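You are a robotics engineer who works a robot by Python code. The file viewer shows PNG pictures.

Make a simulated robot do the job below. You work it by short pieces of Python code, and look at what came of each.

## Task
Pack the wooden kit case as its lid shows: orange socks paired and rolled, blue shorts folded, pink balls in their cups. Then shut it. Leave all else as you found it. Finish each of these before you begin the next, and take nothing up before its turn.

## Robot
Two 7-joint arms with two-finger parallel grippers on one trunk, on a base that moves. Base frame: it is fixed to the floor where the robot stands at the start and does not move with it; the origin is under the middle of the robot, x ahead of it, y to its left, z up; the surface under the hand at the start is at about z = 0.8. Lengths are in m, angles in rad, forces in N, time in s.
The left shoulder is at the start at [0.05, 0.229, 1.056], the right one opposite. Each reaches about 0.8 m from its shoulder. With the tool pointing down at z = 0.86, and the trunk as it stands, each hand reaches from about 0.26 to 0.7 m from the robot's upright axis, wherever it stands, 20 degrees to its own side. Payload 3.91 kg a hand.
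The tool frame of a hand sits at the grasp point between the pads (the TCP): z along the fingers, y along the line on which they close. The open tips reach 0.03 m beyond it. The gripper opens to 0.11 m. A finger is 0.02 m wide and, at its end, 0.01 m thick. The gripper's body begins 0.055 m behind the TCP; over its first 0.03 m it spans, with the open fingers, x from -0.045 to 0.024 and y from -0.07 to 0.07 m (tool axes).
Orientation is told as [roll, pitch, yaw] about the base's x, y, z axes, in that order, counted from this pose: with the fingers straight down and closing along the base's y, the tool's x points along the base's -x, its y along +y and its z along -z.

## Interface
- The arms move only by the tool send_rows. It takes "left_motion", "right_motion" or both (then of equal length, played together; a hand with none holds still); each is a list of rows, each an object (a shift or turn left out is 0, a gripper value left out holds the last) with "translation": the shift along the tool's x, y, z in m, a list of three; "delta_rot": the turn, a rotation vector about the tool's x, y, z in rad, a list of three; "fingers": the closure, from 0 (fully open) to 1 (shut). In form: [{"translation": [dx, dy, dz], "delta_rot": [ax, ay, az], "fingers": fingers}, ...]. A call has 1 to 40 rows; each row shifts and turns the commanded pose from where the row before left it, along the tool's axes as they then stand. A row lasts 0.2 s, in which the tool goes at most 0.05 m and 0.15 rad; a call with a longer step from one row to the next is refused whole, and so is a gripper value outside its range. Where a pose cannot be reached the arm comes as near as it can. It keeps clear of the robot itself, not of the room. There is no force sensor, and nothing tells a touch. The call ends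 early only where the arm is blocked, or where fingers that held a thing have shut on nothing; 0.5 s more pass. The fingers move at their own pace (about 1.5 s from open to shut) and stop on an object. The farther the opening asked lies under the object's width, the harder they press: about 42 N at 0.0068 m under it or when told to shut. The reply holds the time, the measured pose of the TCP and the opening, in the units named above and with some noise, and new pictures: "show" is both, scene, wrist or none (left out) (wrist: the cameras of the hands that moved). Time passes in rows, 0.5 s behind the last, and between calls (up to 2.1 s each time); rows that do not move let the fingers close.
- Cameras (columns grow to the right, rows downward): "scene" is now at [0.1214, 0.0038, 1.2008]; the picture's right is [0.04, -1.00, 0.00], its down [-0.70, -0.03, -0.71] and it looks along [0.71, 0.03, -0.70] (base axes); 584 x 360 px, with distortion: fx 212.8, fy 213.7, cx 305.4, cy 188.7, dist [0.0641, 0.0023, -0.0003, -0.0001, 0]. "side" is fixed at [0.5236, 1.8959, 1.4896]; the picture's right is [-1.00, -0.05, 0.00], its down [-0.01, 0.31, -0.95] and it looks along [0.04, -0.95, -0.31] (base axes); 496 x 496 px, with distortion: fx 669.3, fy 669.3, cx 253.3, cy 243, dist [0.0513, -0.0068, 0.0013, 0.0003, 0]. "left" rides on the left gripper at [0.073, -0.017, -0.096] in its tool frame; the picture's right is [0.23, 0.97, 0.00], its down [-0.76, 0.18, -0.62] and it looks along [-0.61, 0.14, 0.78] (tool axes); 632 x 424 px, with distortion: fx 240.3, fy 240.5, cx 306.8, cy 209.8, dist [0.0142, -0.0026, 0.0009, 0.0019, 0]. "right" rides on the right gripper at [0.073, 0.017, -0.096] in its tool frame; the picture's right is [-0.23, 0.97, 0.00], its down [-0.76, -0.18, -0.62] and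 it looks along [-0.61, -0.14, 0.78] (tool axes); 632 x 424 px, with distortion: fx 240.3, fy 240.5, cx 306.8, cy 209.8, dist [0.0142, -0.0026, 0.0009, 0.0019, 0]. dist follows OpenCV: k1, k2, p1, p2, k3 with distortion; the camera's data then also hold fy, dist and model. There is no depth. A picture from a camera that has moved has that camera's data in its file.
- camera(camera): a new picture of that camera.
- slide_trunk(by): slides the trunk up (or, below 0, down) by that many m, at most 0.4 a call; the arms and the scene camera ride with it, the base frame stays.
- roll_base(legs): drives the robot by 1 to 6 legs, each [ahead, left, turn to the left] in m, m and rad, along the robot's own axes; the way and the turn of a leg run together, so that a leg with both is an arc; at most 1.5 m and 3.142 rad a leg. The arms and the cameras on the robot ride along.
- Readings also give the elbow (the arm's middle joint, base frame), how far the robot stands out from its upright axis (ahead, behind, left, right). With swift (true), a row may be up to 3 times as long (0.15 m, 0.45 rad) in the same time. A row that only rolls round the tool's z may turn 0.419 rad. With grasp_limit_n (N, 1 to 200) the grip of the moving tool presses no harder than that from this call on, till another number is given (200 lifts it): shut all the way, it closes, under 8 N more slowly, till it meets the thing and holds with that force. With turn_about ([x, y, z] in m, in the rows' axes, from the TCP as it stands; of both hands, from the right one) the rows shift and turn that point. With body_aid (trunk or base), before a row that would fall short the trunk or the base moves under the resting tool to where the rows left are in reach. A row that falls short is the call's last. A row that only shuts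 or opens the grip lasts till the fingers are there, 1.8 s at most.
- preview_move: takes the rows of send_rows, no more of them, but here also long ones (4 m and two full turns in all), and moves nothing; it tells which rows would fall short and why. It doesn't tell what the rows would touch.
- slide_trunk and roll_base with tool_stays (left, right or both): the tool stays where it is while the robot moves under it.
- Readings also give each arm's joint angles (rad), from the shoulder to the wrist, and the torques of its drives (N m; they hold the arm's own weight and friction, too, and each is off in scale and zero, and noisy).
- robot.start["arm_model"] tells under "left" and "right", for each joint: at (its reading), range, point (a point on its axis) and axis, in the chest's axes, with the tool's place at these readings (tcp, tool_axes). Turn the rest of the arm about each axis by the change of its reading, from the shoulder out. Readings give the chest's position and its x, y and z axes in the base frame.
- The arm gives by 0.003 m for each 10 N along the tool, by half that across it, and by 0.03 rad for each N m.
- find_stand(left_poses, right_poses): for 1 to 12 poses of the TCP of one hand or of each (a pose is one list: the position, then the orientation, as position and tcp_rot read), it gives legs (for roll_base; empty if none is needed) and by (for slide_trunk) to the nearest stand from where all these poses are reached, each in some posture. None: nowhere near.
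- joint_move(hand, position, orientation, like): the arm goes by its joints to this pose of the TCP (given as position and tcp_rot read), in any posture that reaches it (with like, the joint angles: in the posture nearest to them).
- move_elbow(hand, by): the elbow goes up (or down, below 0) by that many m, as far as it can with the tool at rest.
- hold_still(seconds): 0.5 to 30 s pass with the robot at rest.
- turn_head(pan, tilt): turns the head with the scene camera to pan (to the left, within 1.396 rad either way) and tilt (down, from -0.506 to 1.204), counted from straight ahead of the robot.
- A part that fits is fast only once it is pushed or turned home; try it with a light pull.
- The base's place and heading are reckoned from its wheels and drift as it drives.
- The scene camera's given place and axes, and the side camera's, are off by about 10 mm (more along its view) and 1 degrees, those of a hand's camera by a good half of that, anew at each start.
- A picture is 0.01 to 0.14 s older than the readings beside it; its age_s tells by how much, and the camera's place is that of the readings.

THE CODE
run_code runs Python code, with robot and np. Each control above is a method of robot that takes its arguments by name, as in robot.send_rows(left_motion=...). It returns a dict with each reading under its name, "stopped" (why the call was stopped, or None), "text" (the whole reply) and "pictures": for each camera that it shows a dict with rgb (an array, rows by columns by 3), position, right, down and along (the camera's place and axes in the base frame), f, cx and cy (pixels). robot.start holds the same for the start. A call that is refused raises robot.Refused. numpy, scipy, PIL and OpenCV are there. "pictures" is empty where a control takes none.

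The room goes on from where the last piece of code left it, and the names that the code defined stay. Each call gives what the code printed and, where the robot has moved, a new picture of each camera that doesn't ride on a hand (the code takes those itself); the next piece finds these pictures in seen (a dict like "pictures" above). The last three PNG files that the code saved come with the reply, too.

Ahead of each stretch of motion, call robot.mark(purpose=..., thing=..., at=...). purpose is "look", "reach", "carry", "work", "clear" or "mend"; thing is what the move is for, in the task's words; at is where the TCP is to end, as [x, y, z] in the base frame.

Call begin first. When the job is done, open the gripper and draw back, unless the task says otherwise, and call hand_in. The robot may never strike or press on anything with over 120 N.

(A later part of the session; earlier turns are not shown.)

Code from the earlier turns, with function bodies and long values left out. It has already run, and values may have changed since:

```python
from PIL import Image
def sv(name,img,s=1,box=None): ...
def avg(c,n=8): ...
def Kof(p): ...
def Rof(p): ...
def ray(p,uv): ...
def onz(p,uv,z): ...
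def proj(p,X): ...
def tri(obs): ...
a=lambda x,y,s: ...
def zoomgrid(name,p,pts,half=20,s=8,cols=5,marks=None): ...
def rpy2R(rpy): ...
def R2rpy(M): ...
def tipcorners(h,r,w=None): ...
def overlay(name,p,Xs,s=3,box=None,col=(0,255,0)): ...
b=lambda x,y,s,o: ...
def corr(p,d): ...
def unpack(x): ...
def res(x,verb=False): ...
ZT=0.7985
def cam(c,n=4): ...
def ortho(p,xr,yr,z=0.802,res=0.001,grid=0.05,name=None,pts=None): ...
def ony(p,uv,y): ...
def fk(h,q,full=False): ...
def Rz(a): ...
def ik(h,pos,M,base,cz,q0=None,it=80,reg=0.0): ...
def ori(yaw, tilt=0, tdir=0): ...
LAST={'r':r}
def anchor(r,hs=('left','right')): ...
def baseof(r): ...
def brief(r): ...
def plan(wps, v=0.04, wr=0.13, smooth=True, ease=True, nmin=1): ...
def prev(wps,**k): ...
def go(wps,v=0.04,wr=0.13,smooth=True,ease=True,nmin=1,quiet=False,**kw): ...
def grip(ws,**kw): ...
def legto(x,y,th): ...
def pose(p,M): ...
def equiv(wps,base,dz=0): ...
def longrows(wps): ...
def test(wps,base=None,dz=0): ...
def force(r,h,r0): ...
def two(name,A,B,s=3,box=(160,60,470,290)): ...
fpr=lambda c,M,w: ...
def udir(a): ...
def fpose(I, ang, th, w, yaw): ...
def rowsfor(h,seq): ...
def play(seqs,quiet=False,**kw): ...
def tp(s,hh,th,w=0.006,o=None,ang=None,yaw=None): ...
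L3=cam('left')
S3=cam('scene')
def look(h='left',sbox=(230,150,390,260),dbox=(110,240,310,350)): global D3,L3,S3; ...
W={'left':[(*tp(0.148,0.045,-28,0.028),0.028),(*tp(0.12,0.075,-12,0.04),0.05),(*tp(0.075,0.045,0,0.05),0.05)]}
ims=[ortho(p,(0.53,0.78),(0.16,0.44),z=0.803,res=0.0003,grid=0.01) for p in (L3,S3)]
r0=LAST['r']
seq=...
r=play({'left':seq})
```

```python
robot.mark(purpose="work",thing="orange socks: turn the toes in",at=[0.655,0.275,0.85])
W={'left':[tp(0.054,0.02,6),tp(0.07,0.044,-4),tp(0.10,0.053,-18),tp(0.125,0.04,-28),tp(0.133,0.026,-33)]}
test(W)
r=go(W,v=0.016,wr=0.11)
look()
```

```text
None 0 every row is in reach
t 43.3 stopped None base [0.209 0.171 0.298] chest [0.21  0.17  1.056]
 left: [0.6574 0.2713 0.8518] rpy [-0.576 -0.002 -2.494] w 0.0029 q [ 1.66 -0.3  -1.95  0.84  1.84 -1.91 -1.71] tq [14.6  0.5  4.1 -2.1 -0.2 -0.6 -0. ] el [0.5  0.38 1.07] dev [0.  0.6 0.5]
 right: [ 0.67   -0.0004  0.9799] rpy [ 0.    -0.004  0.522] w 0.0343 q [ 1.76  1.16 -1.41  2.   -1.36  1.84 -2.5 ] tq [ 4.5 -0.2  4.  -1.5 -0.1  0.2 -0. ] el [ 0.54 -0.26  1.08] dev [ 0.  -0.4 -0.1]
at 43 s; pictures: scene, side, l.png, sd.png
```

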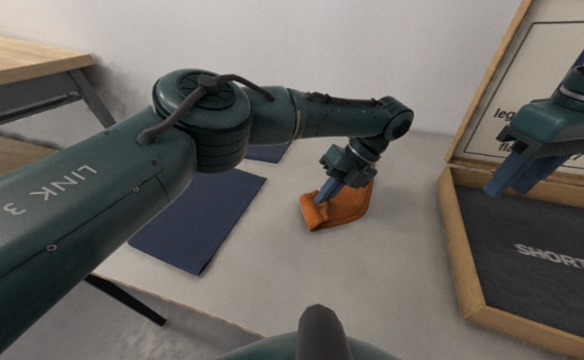

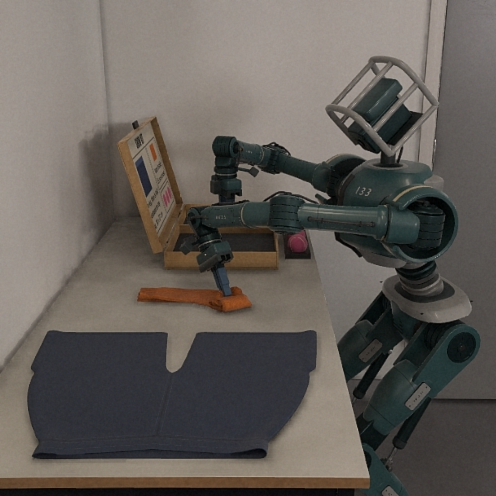

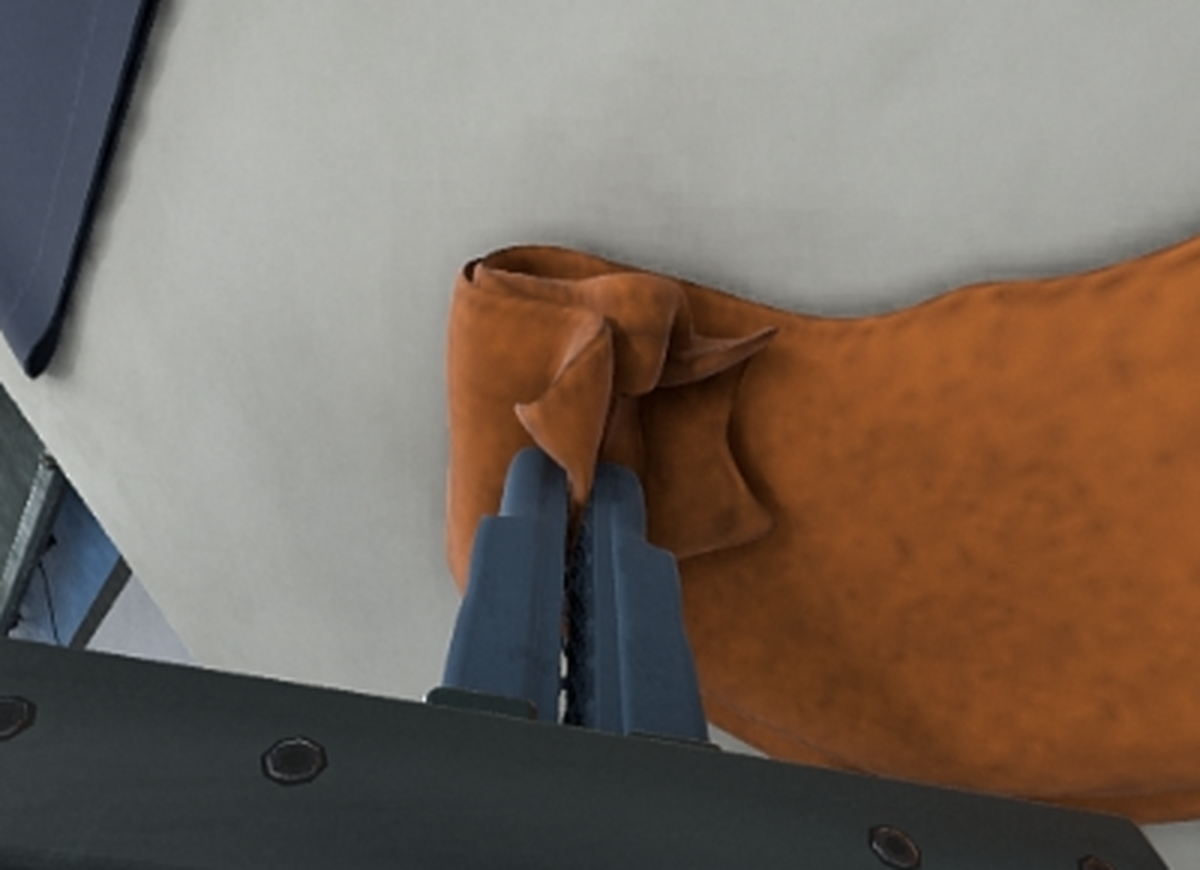

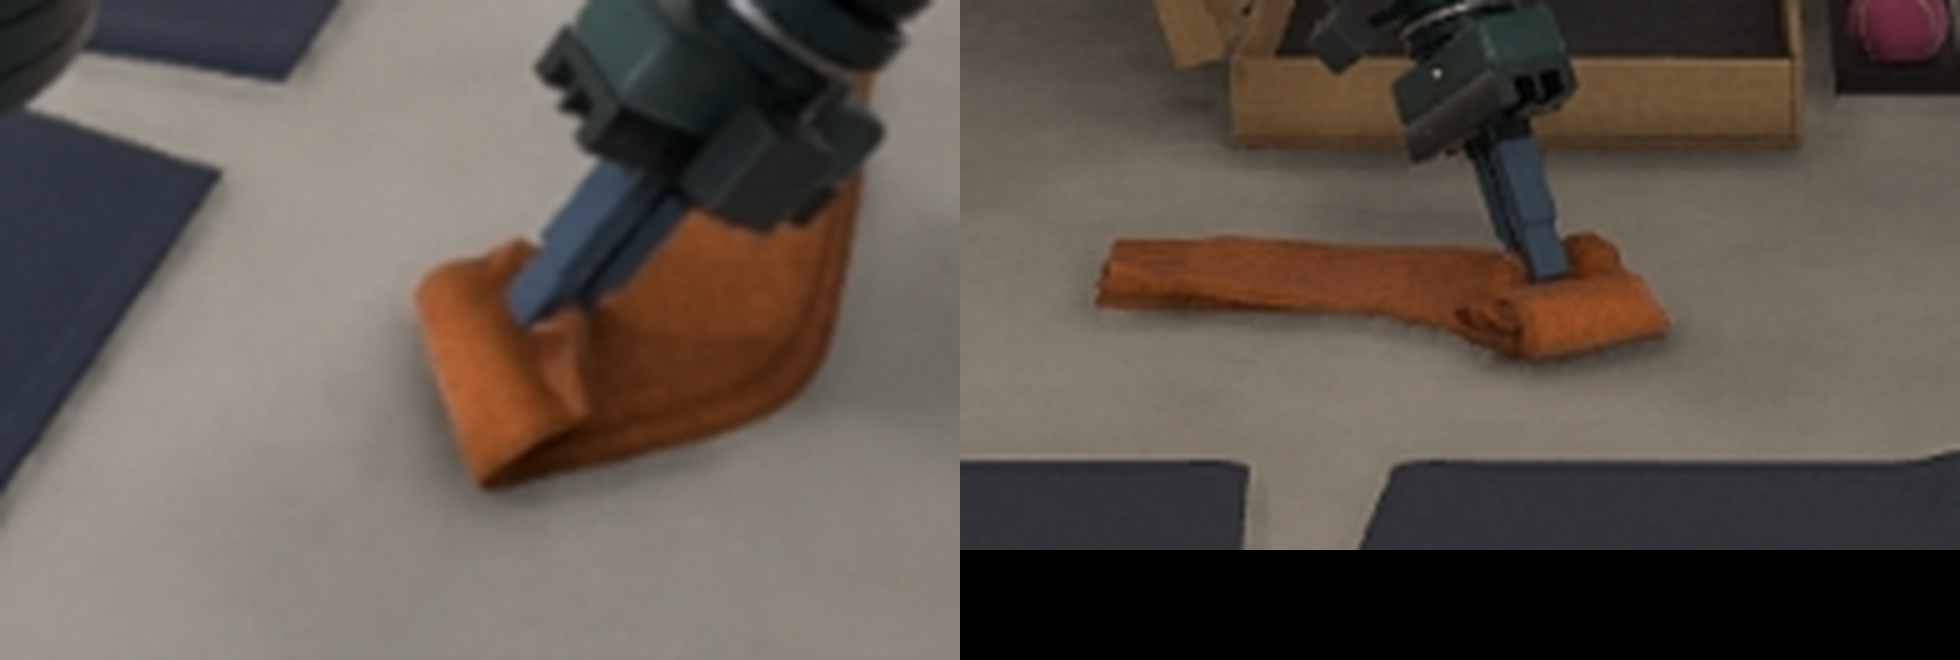

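```python
r=go({'left':[tp(0.14,0.018,-32)]},v=0.008,quiet=True)
seq=[(*tp(0.14,0.018,-32,w),w) for w in (0.016,0.026,0.028)]
r=play({'left':seq},quiet=True)
W={'left':[(*tp(0.158,0.047,-28,0.028),0.028),(*tp(0.15,0.08,-10,0.04),0.05),(*tp(0.125,0.07,10,0.05),0.05)]}
r=go(W,v=0.03)
look()
ims=[ortho(p,(0.53,0.78),(0.16,0.44),z=0.812,res=0.0003,grid=0.01) for p in (L3,S3)]
Image.fromarray(np.hstack(ims)).save('o.png')
```

```text
t 47.7 stopped None base [0.209 0.171 0.298] chest [0.21  0.17  1.056]
 left: [0.6255 0.312  0.8945] rpy [ 0.176 -0.002 -2.496] w 0.0497 q [ 1.78  0.39 -1.73  1.75  1.72 -1.28 -1.46] tq [13.4  0.4  6.6 -1.5  0.1  0.2 -0. ] el [0.44 0.58 1.11] dev [-0.8  0.   0.8]
 right: [ 0.6701 -0.0007  0.9798] rpy [ 0.    -0.004  0.52 ] w 0.0343 q [ 1.76  1.16 -1.41  2.   -1.36  1.84 -2.5 ] tq [ 4.8 -1.5  4.  -1.4 -0.1  0.2 -0. ] el [ 0.54 -0.26  1.08] dev [ 0.1 -0.7 -0.2]
at 48 s; pictures: scene, side, l.png, sd.png, o.png
```

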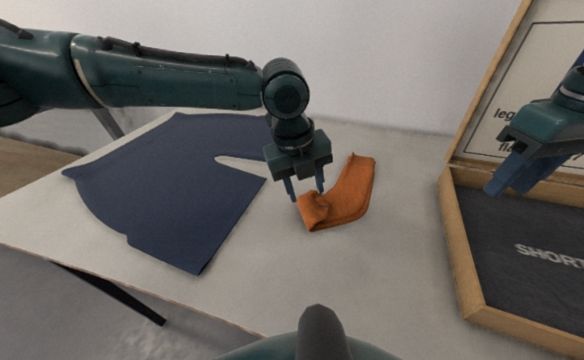

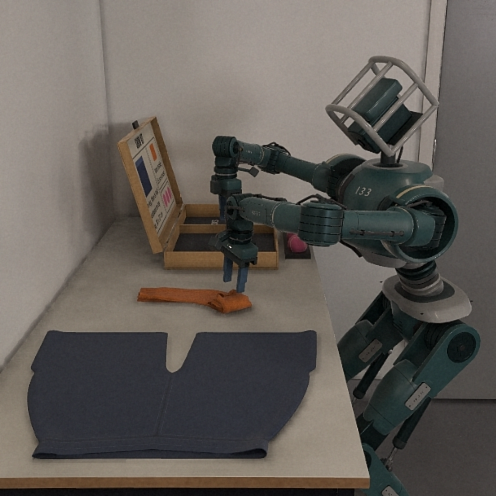

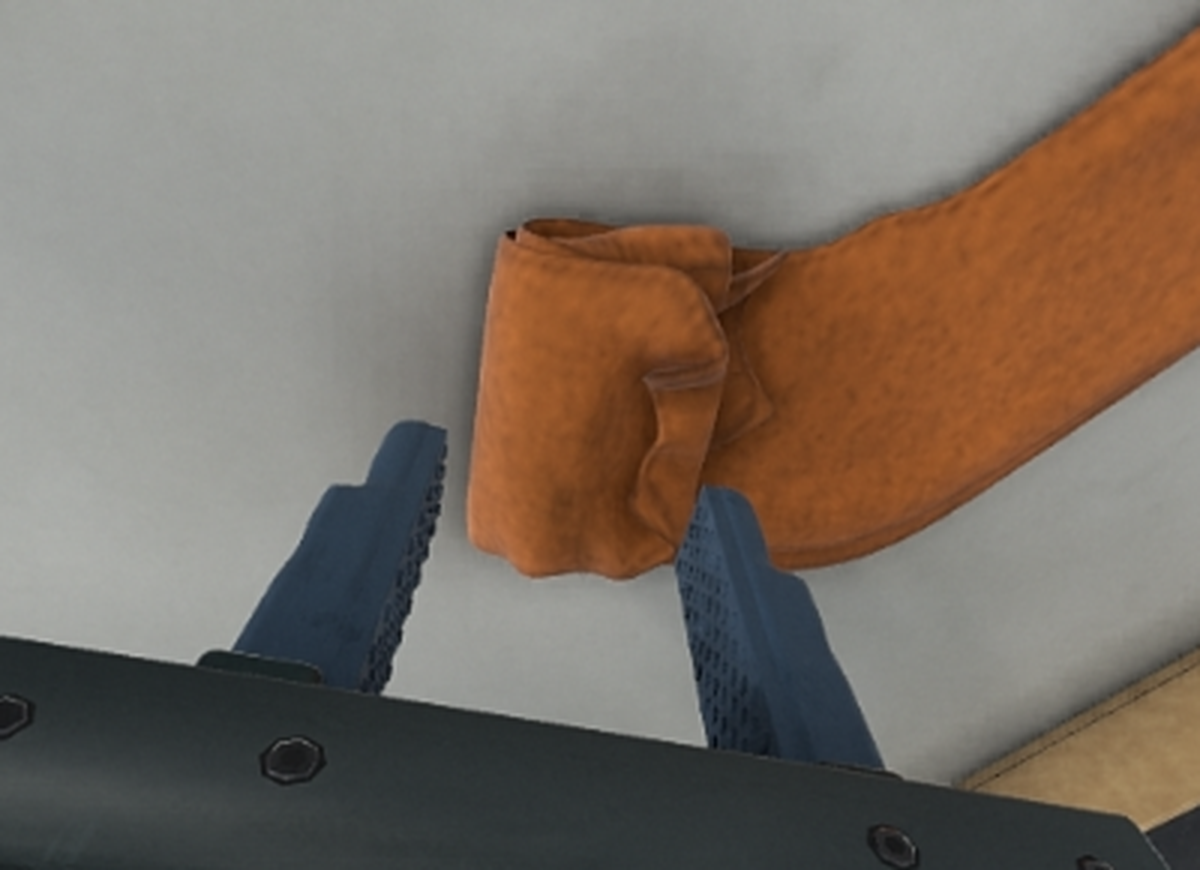

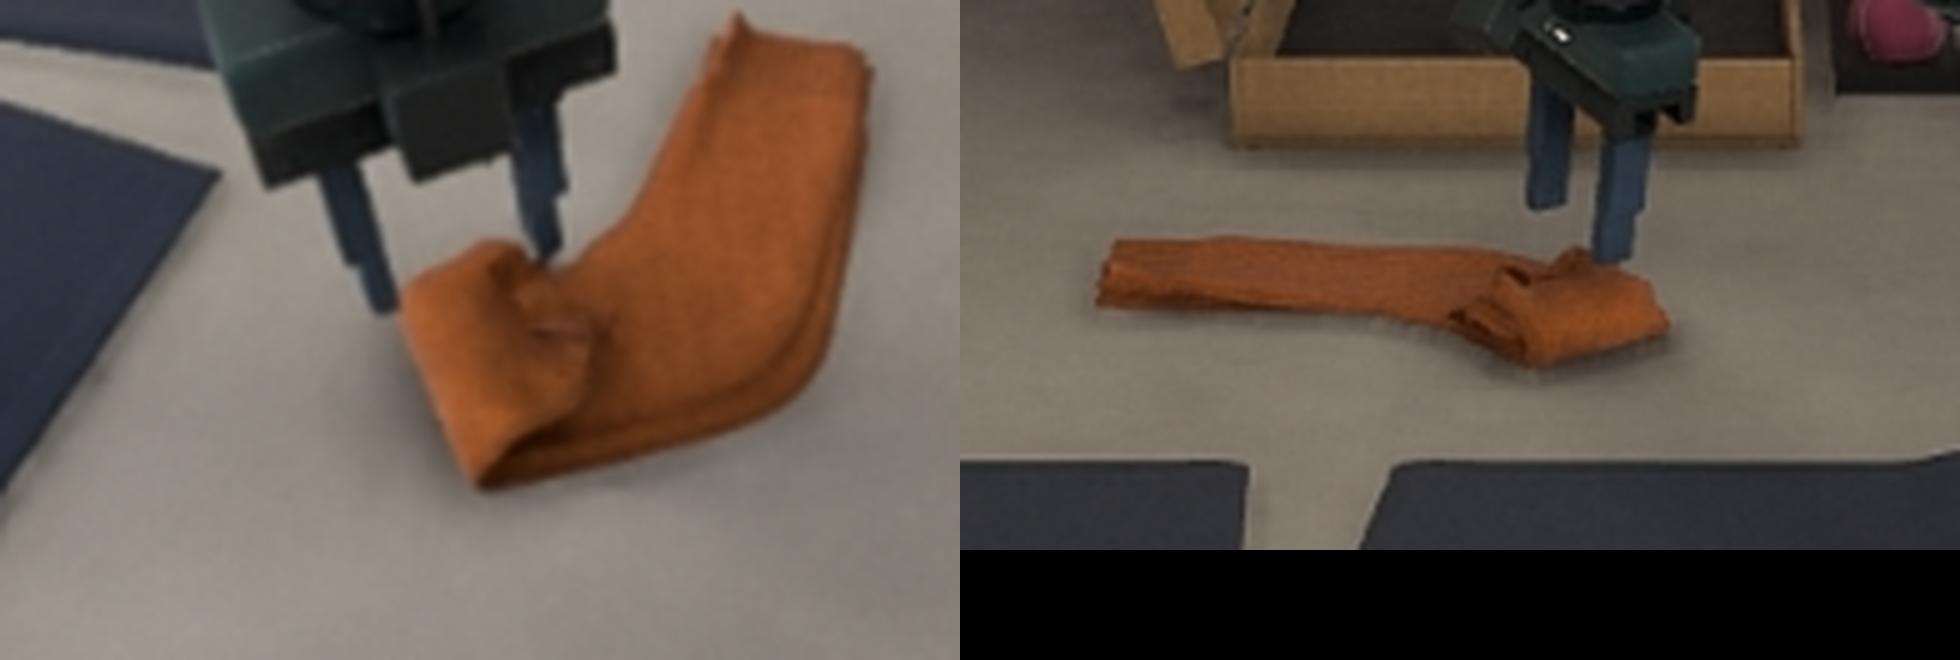

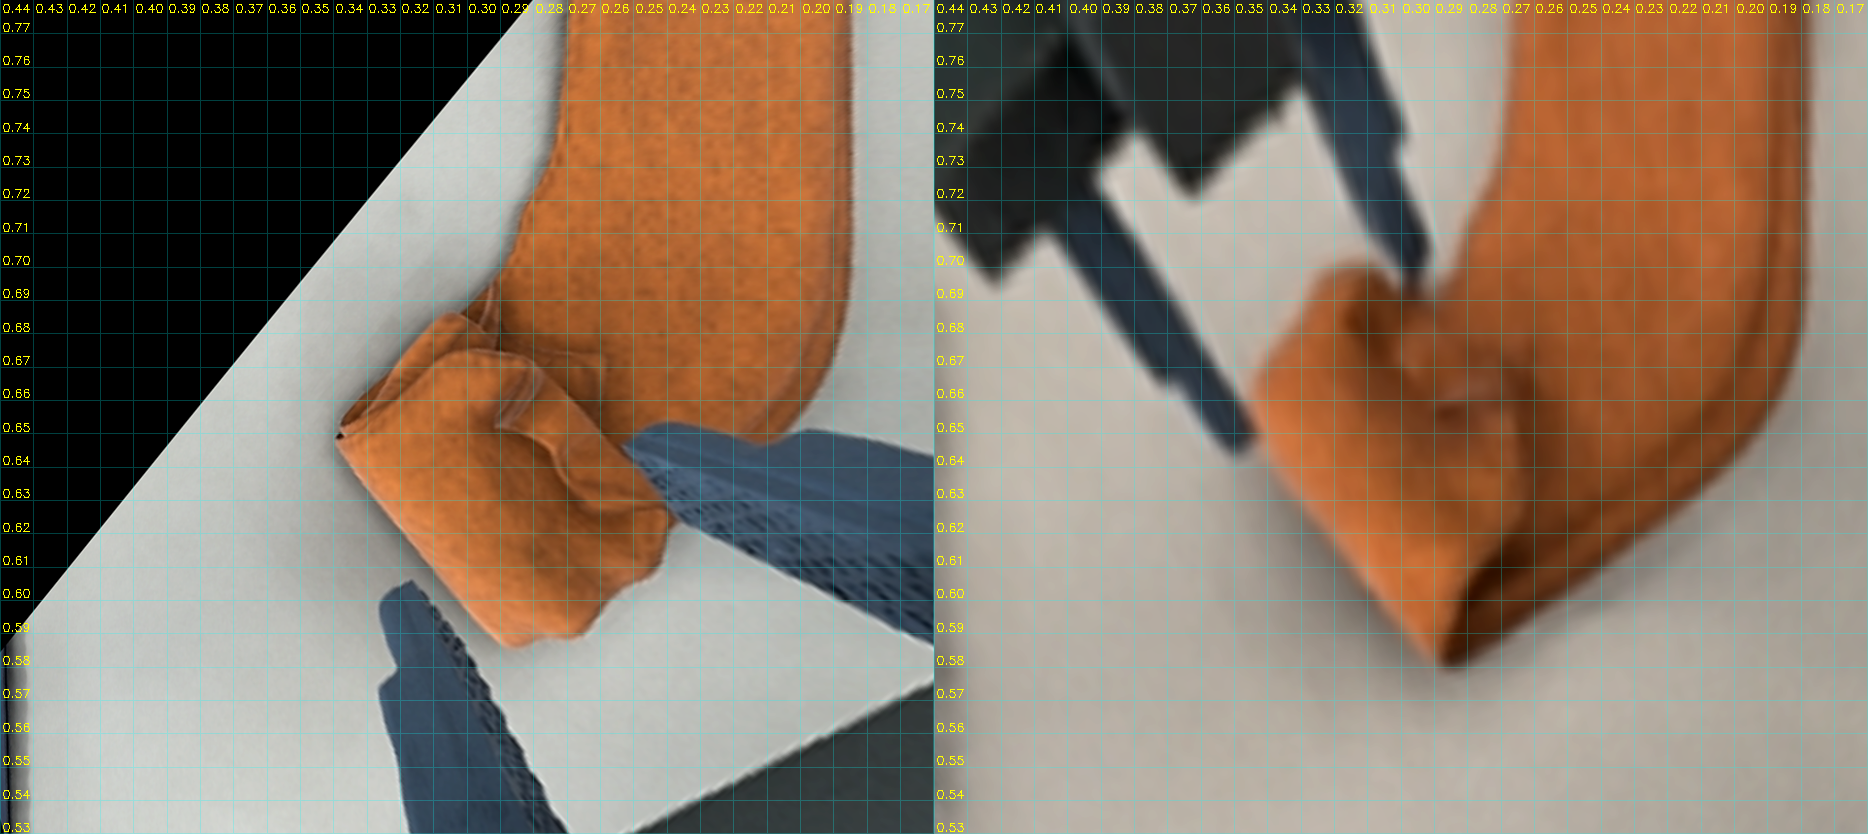

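```python
def fp(x,y,hh,ang,th,w): return fpose(np.array([x,y,ZT+hh]),ang,th,w,ang-90)
Wl={'left':[fp(0.642,0.291,0.012,-53,13,0.044),fp(0.642,0.291,0.012,-53,28,0.018),fp(0.668,0.26,0.05,-45,0,0.018),fp(0.70,0.235,0.025,-37,-35,0.018),fp(0.70,0.235,0.09,-37,0,0.05),
  fp(0.69,0.24,0.02,-37,30,0.03),fp(0.73,0.22,0.06,-18,0,0.03),fp(0.77,0.22,0.03,0,-35,0.03),fp(0.77,0.22,0.09,0,0,0.05),fp(0.76,0.22,0.025,0,30,0.04),fp(0.75,0.22,0.07,0,0,0.04),fp(0.79,0.22,0.04,0,-35,0.04)]}
for base in [(0.29,0.05,0.0),(0.28,0.08,-0.1),(0.28,0.1,0.0)]:
    for dz in (0,0.08):
        test(Wl,base,dz)
        test({'right':[((0.76,0.2,0.95),ori(-90)),((0.76,0.2,0.835),ori(-90)),((0.76,0.0,0.98),ori(-90)),((0.76,-0.43,0.98),ori(-90)),((0.76,-0.43,0.85),ori(-90))]},base,dz)
```

```text
(0.29, 0.05, 0.0) 0 every row is in reach
(0.29, 0.05, 0.0) 0 right hand would fall short: row 1, 2, 3, 4 (row 1: the arm would meet the other arm; short by 0.207 m and 0.82 rad; another posture of the arm reaches the last pose; with body_aid the robot looks for a place from which the rows are in reach)
(0.29, 0.05, 0.0) 0.08 every row is in reach
(0.29, 0.05, 0.0) 0.08 right hand would fall short: row 1, 2, 3, 4 (row 1: the arm would meet the other arm; short by 0.207 m and 0.803 rad; another posture of the arm reaches the last pose; with body_aid the robot looks for a place from which the rows are in reach)
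(0.28, 0.08, -0.1) 0 every row is in reach
(0.28, 0.08, -0.1) 0 right hand would fall short: row 1, 2, 3, 4 (row 1: the arm would meet the other arm; short by 0.221 m and 0.785 rad; another posture of the arm reaches the last pose; with body_aid the robot looks for a place from which the rows are in reach)
(0.28, 0.08, -0.1) 0.08 every row is in reach
(0.28, 0.08, -0.1) 0.08 right hand would fall short: row 1, 2, 3, 4 (row 1: the arm would meet the other arm; short by 0.21 m and 0.733 rad; another posture of the arm reaches the last pose; with body_aid the robot looks for a place from which the rows are in reach)
(0.28, 0.1, 0.0) 0 every row is in reach
(0.28, 0.1, 0.0) 0 right hand would fall short: row 1, 2, 3, 4 (row 1: the arm would meet the other arm; short by 0.176 m and 0.768 rad; another posture of the arm reaches the last pose; with body_aid the robot looks for a place from which the rows are in reach)
(0.28, 0.1, 0.0) 0.08 every row is in reach
(0.28, 0.1, 0.0) 0.08 right hand would fall short: row 1, 2, 3, 4 (row 1: the arm would meet the other arm; short by 0.177 m and 0.75 rad; another posture of the arm reaches the last pose; with body_aid the robot looks for a place from which the rows are in reach)
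at 48 s; pictures: scene, side
```

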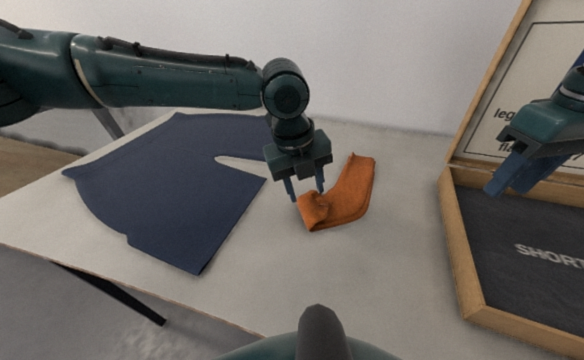

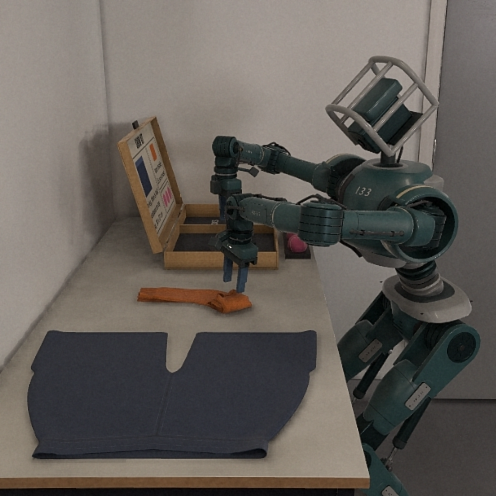

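```python
robot.mark(purpose="reach",thing="orange socks: the next turn of the roll",at=[0.626,0.312,0.894])
r=robot.roll_base(legs=[legto(0.28,0.07,0.0)],tool_stays='left'); LAST['r']=r; anchor(r); brief(r)
L3,S3=cam('left'),cam('scene')
ims=[ortho(p,(0.53,0.93),(0.1,0.44),z=0.812,res=0.0004,grid=0.02) for p in (L3,S3)]
Image.fromarray(np.hstack(ims)).save('o.png')
```

```text
t 50.9 stopped None base [ 0.277  0.07  -0.002] chest [0.279 0.069 1.056]
 left: [0.6239 0.3123 0.8943] rpy [ 0.174  0.005 -2.494] w 0.0497 q [ 1.88  1.26 -1.81  2.33  1.65 -1.38 -1.44] tq [ 8.4 -2.8  5.  -1.1  0.1  0.2  0.1] el [0.44 0.59 1.09] dev [0. 0. 0.]
 right: [ 0.6699 -0.2285  0.9797] rpy [ 0.    -0.004  0.227] w 0.0343 q [ 1.76  1.16 -1.41  2.   -1.36  1.84 -2.5 ] tq [ 4.9 -1.6  4.  -1.2 -0.1  0.2 -0. ] el [ 0.47 -0.44  1.08] dev [0. 0. 0.]
at 51 s; pictures: scene, side, o.png
```

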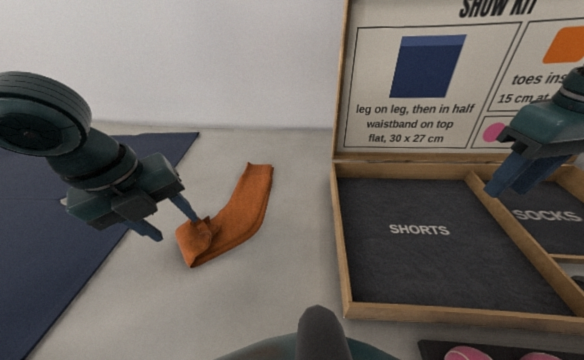

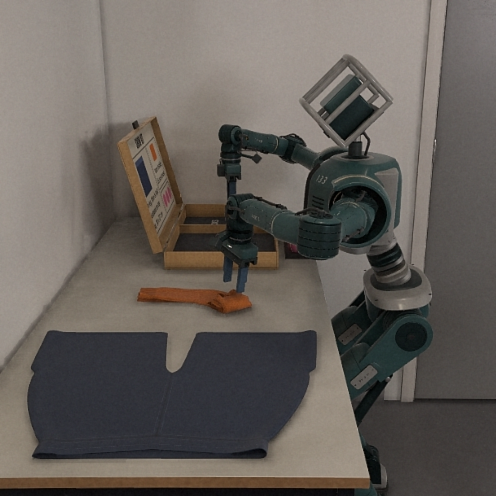

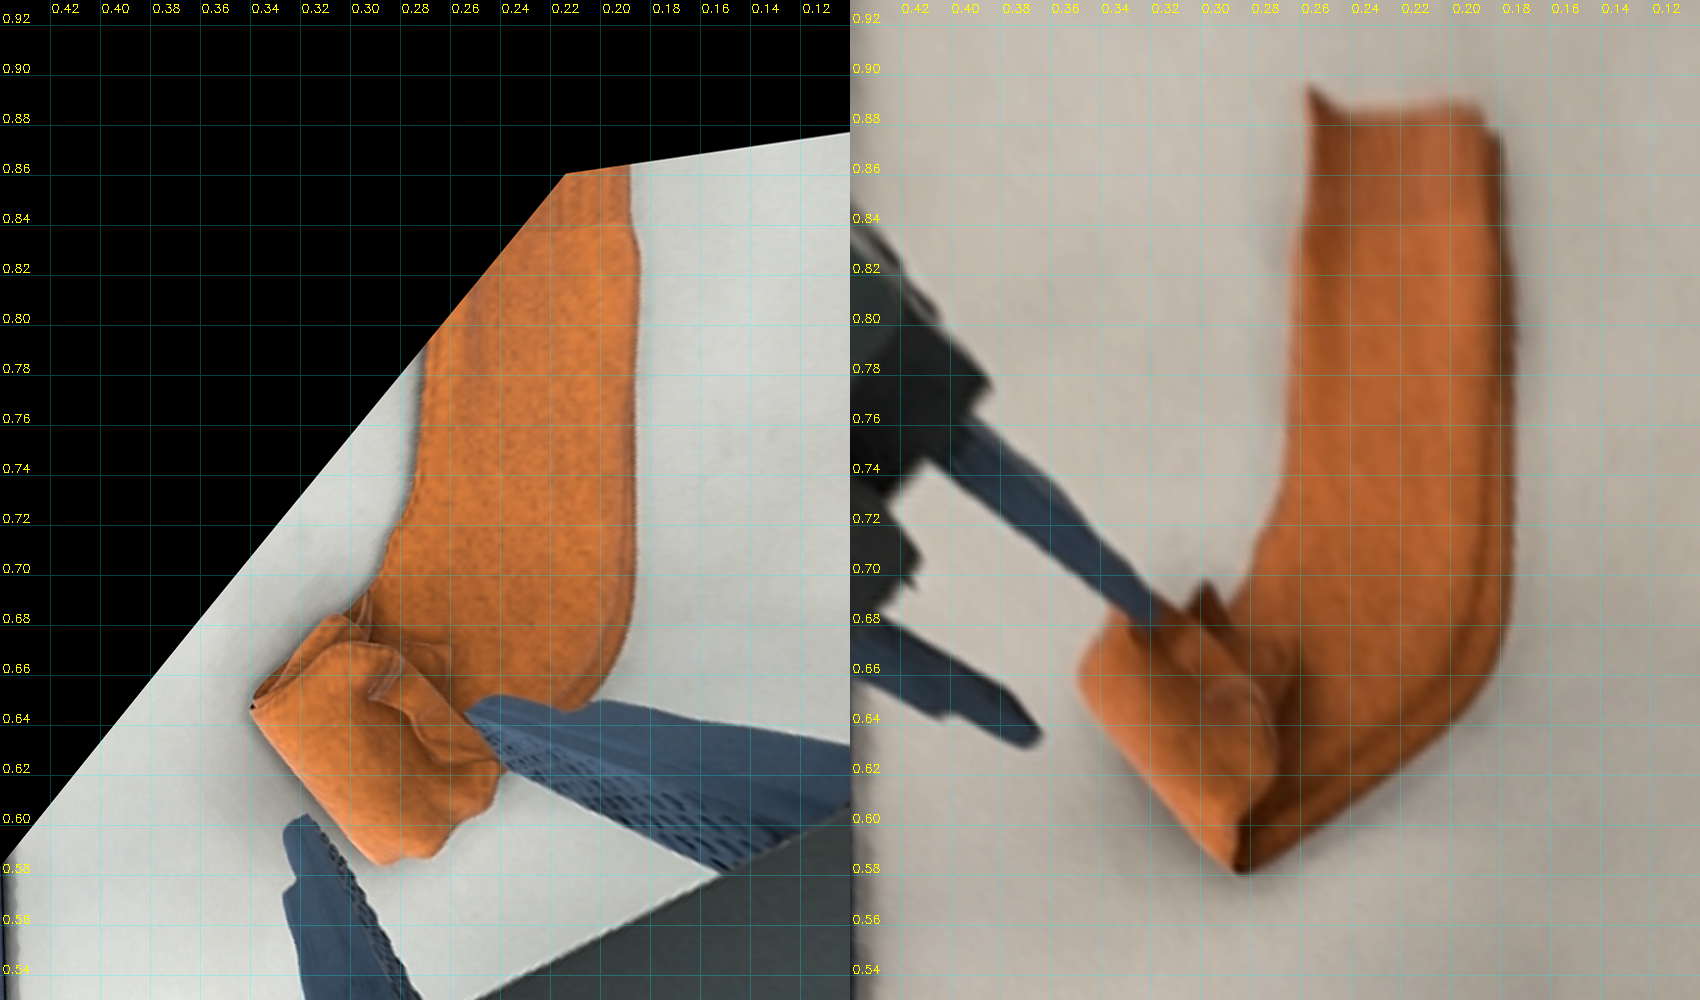

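```python
def tipinfo(r,h='left'):
    M=rpy2R(r[h+'_tcp_rot']); p=np.array(r[h+'_position']); w=r[h+'_grip_width']
    print('tips y-,y+ (inner corners)',(p+M@[0,-w/2,0.03]-[0,0,ZT]).round(4),(p+M@[0,w/2,0.03]-[0,0,ZT]).round(4))
r0=LAST['r']
robot.mark(purpose="work",thing="orange socks: second turn of the roll",at=[0.71,0.23,0.85])
r=go({'left':[(*fp(0.635,0.290,0.04,-52,12,0.047),0.047),(*fp(0.635,0.290,0.007,-52,12,0.047),0.047)]},v=0.014); print(force(r,'left',r0)); tipinfo(r)
look(sbox=(140,150,300,280))
```

```text
t 52.5 stopped None base [ 0.277  0.07  -0.002] chest [0.278 0.068 1.056]
 left: [0.617  0.313  0.8358] rpy [ 0.208  0.003 -2.478] w 0.0466 q [ 1.73  1.3  -1.89  2.35  1.45 -1.22 -1.42] tq [ 3.1 -1.6  2.  -1.  -0.   0.3  0.1] el [0.43 0.59 1.07] dev [-0.  -0.   5.8]
 right: [ 0.6695 -0.229   0.9796] rpy [ 0.    -0.004  0.227] w 0.0343 q [ 1.76  1.16 -1.41  2.   -1.36  1.84 -2.5 ] tq [ 4.5 -0.1  3.9 -0.9 -0.1  0.2 -0. ] el [ 0.47 -0.44  1.09] dev [-0.4 -0.5 -0.1]
[ 0.9917 -0.7058 13.5679]
tips y-,y+ (inner corners) [0.6069 0.3261 0.0031] [0.6349 0.2902 0.0128]
at 53 s; pictures: scene, side, l.png, sd.png
```

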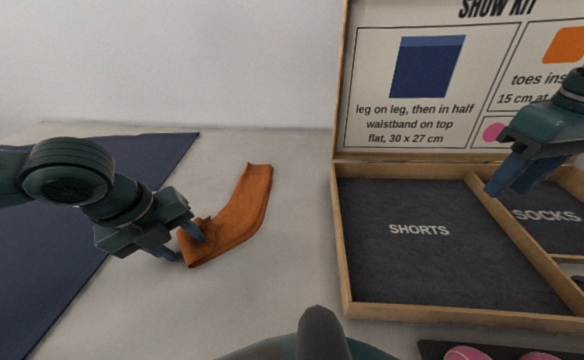

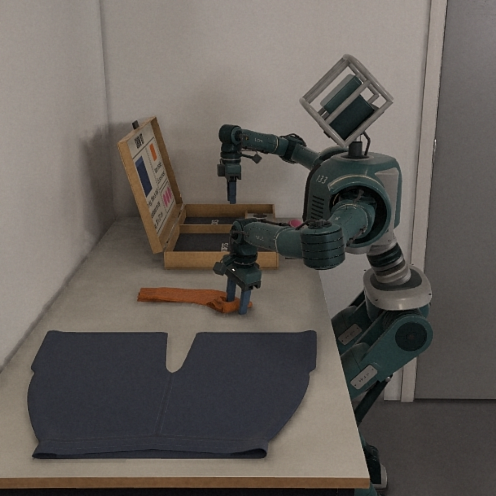

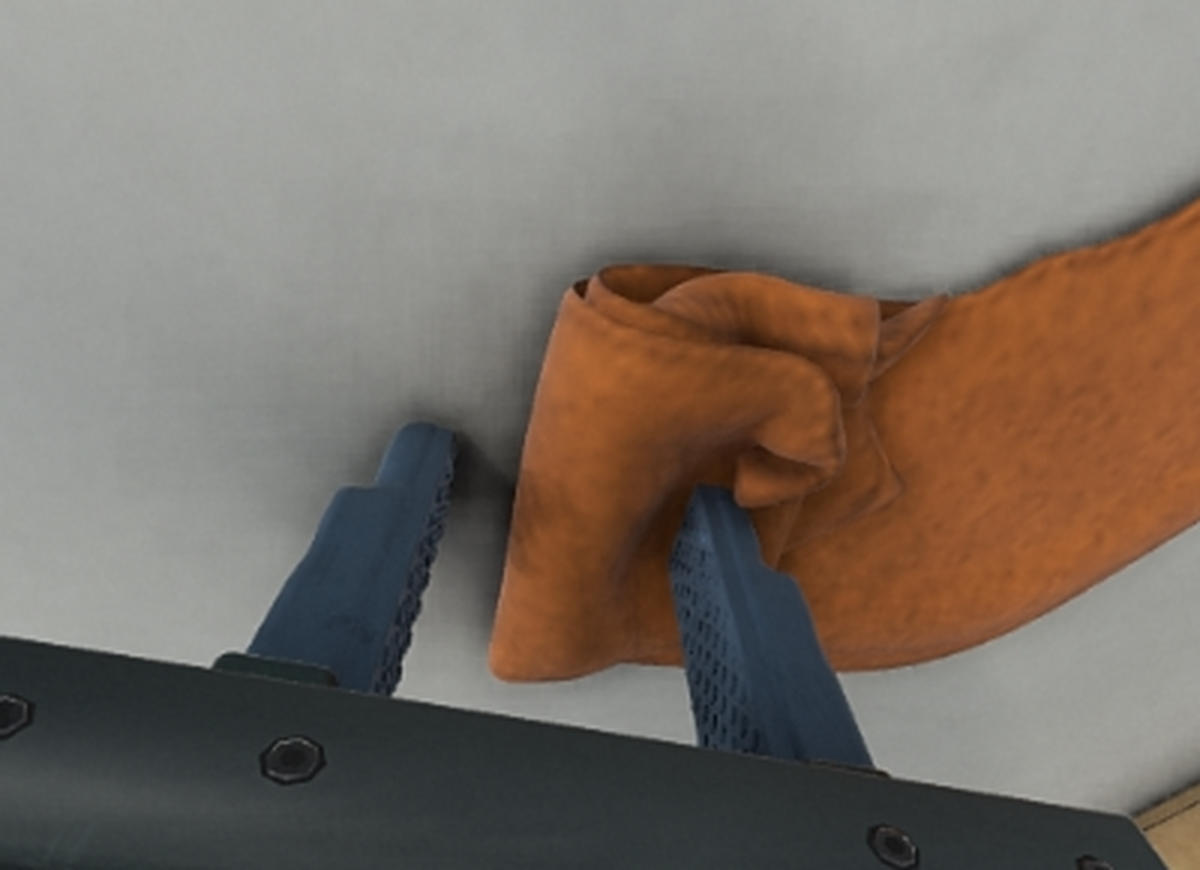

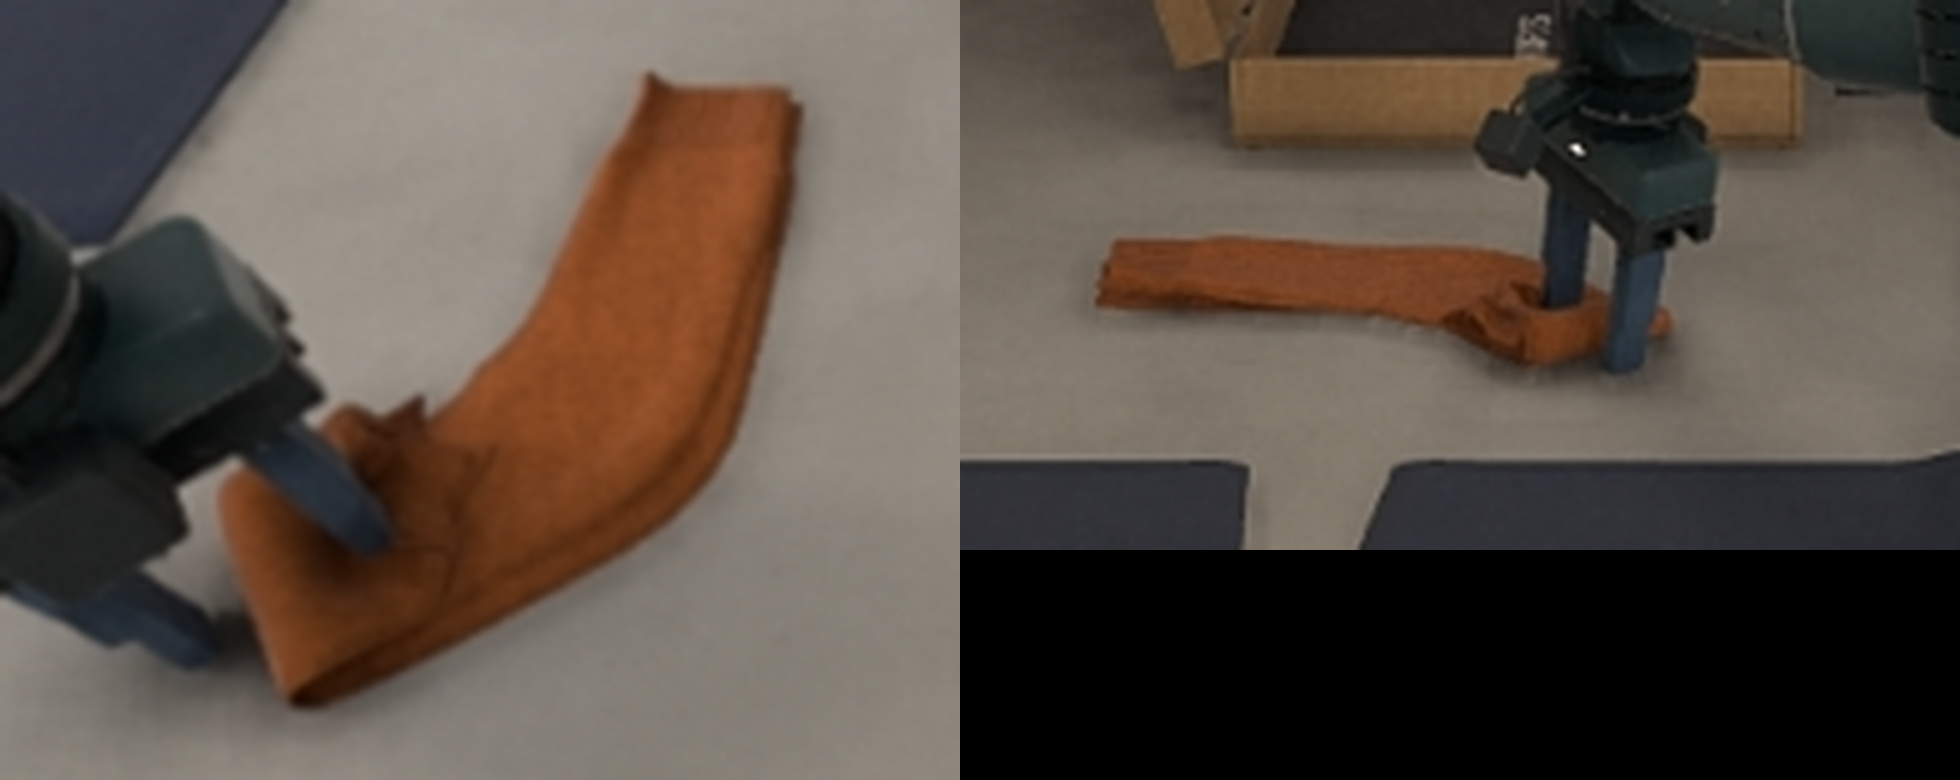

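```python
seq=[(*fp(0.635,0.290,0.0085,-52,th,w),wc) for w,th,wc in [(0.040,14,0.047),(0.033,16.5,0.040),(0.026,20,0.033),(0.020,24,0.026),(0.015,28,0.02),(0.013,29,0.0),(0.013,29,0.0),(0.013,29,0.0)]]
r=play({'left':seq}); tipinfo(r)
look(sbox=(140,150,300,280))
```

```text
t 54.2 stopped None base [ 0.277  0.07  -0.002] chest [0.279 0.068 1.056]
 left: [0.6223 0.3062 0.833 ] rpy [ 0.508 -0.003 -2.484] w 0.007 q [ 1.65  1.48 -1.89  2.4   1.38 -0.89 -1.55] tq [ 3.8 -0.7  3.5 -0.  -0.2  0.5 -0. ] el [0.38 0.61 1.05] dev [-0.2  0.3  2.9]
 right: [ 0.6696 -0.2289  0.98  ] rpy [ 0.    -0.004  0.227] w 0.0343 q [ 1.76  1.16 -1.41  2.   -1.36  1.84 -2.5 ] tq [ 4.8 -1.5  4.  -1.3 -0.1  0.2 -0. ] el [ 0.47 -0.44  1.09] dev [-0.3 -0.4  0.3]
tips y-,y+ (inner corners) [0.6293 0.297  0.0066] [0.633  0.2922 0.01  ]
at 54 s; pictures: scene, side, l.png, sd.png
```

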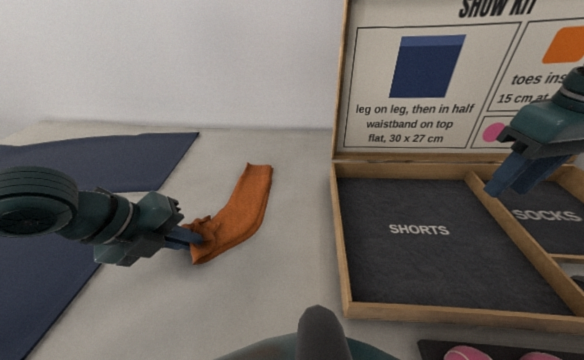

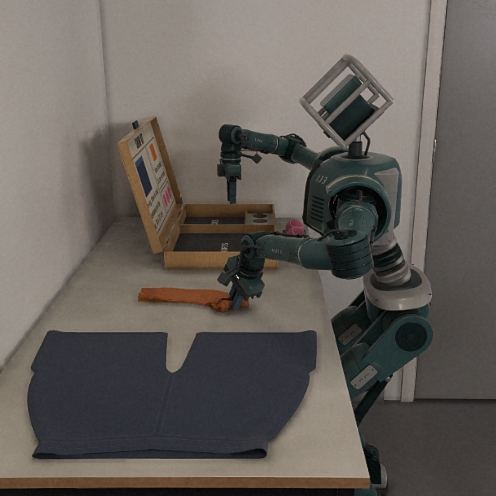

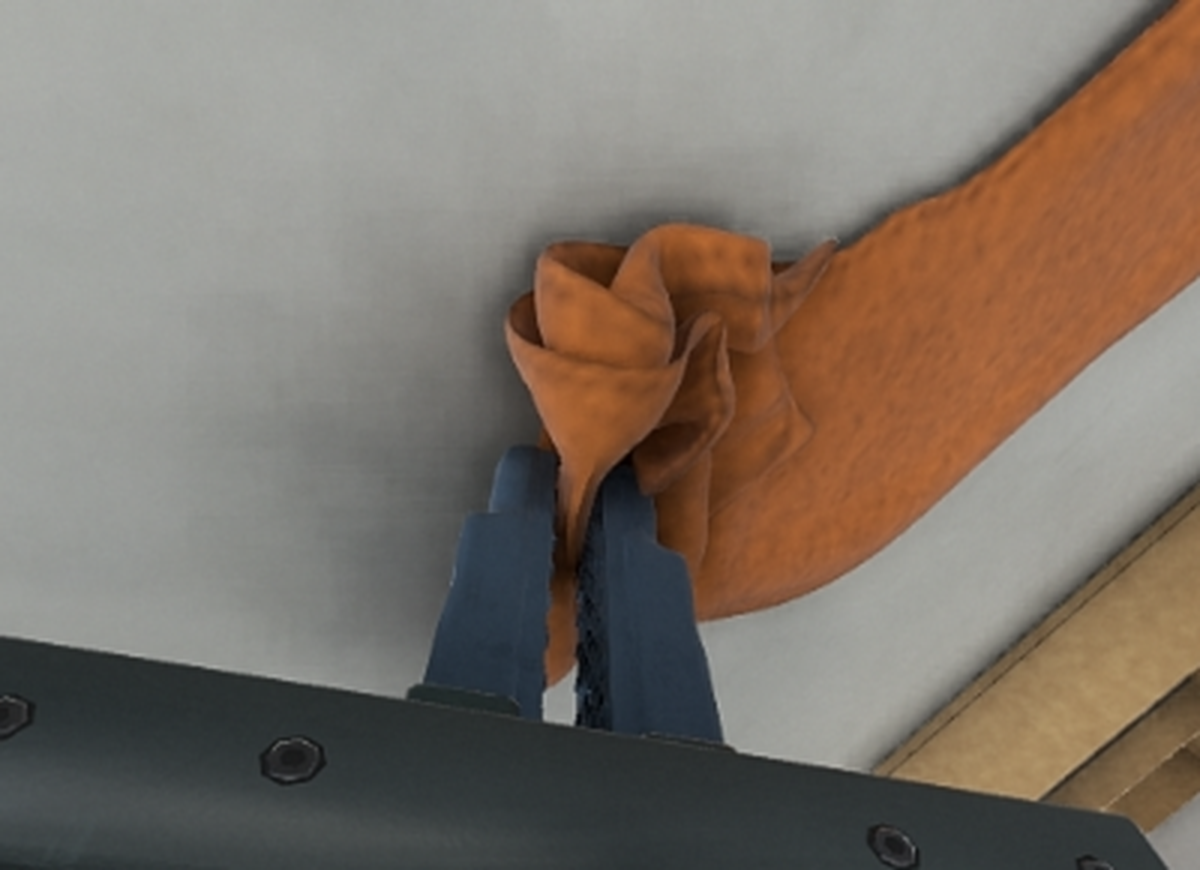

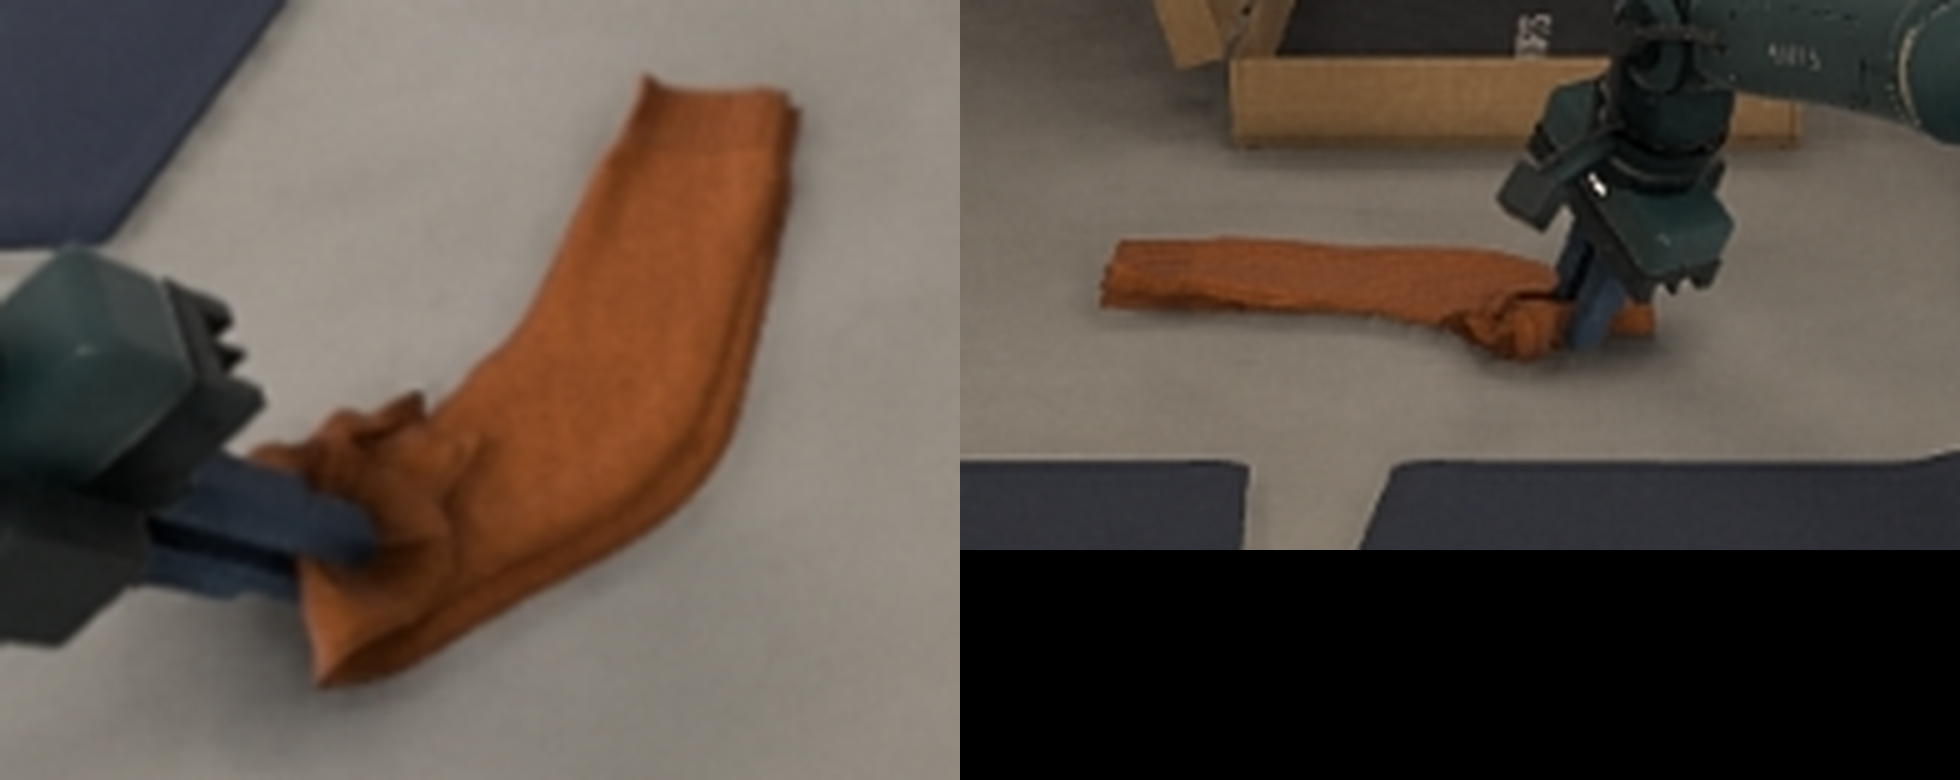

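```python
P0=np.array([0.635,0.290]); P1=np.array([0.702,0.233]); dv=(P1-P0)/np.linalg.norm(P1-P0)
def arc(P0,P1,prof,a0,a1,w):
    L_=np.linalg.norm(P1-P0); return [fp(*(P0+(P1-P0)*f),hh,a0+(a1-a0)*f,th,w) for f,hh,th in prof]
W={'left':arc(P0,P1,[(0.08,0.03,22),(0.28,0.054,8),(0.56,0.054,-10),(0.82,0.041,-25),(1,0.024,-35)],-52,-35,0.008)}
test(W); r=go(W,v=0.016,wr=0.12); tipinfo(r)
look(sbox=(140,150,300,280))
```

```text
None 0 every row is in reach
t 57.4 stopped None base [ 0.277  0.07  -0.002] chest [0.279 0.069 1.055]
 left: [0.7132 0.2249 0.8495] rpy [-0.609 -0.001 -2.185] w 0.0067 q [ 1.73  0.35 -1.98  1.38  2.   -1.83 -1.23] tq [15.2 -0.6  5.2 -1.1  0.3 -0.4  0. ] el [0.62 0.39 1.09] dev [-0.2 -0.1  0.1]
 right: [ 0.6701 -0.2284  0.9795] rpy [ 0.    -0.004  0.227] w 0.0343 q [ 1.76  1.16 -1.41  2.   -1.36  1.84 -2.5 ] tq [ 4.8 -0.7  3.7 -1.7  0.   0.3 -0. ] el [ 0.47 -0.44  1.09] dev [ 0.2  0.1 -0.2]
tips y-,y+ (inner corners) [0.6969 0.2364 0.0283] [0.7014 0.2332 0.0245]
at 57 s; pictures: scene, side, l.png, sd.png
```

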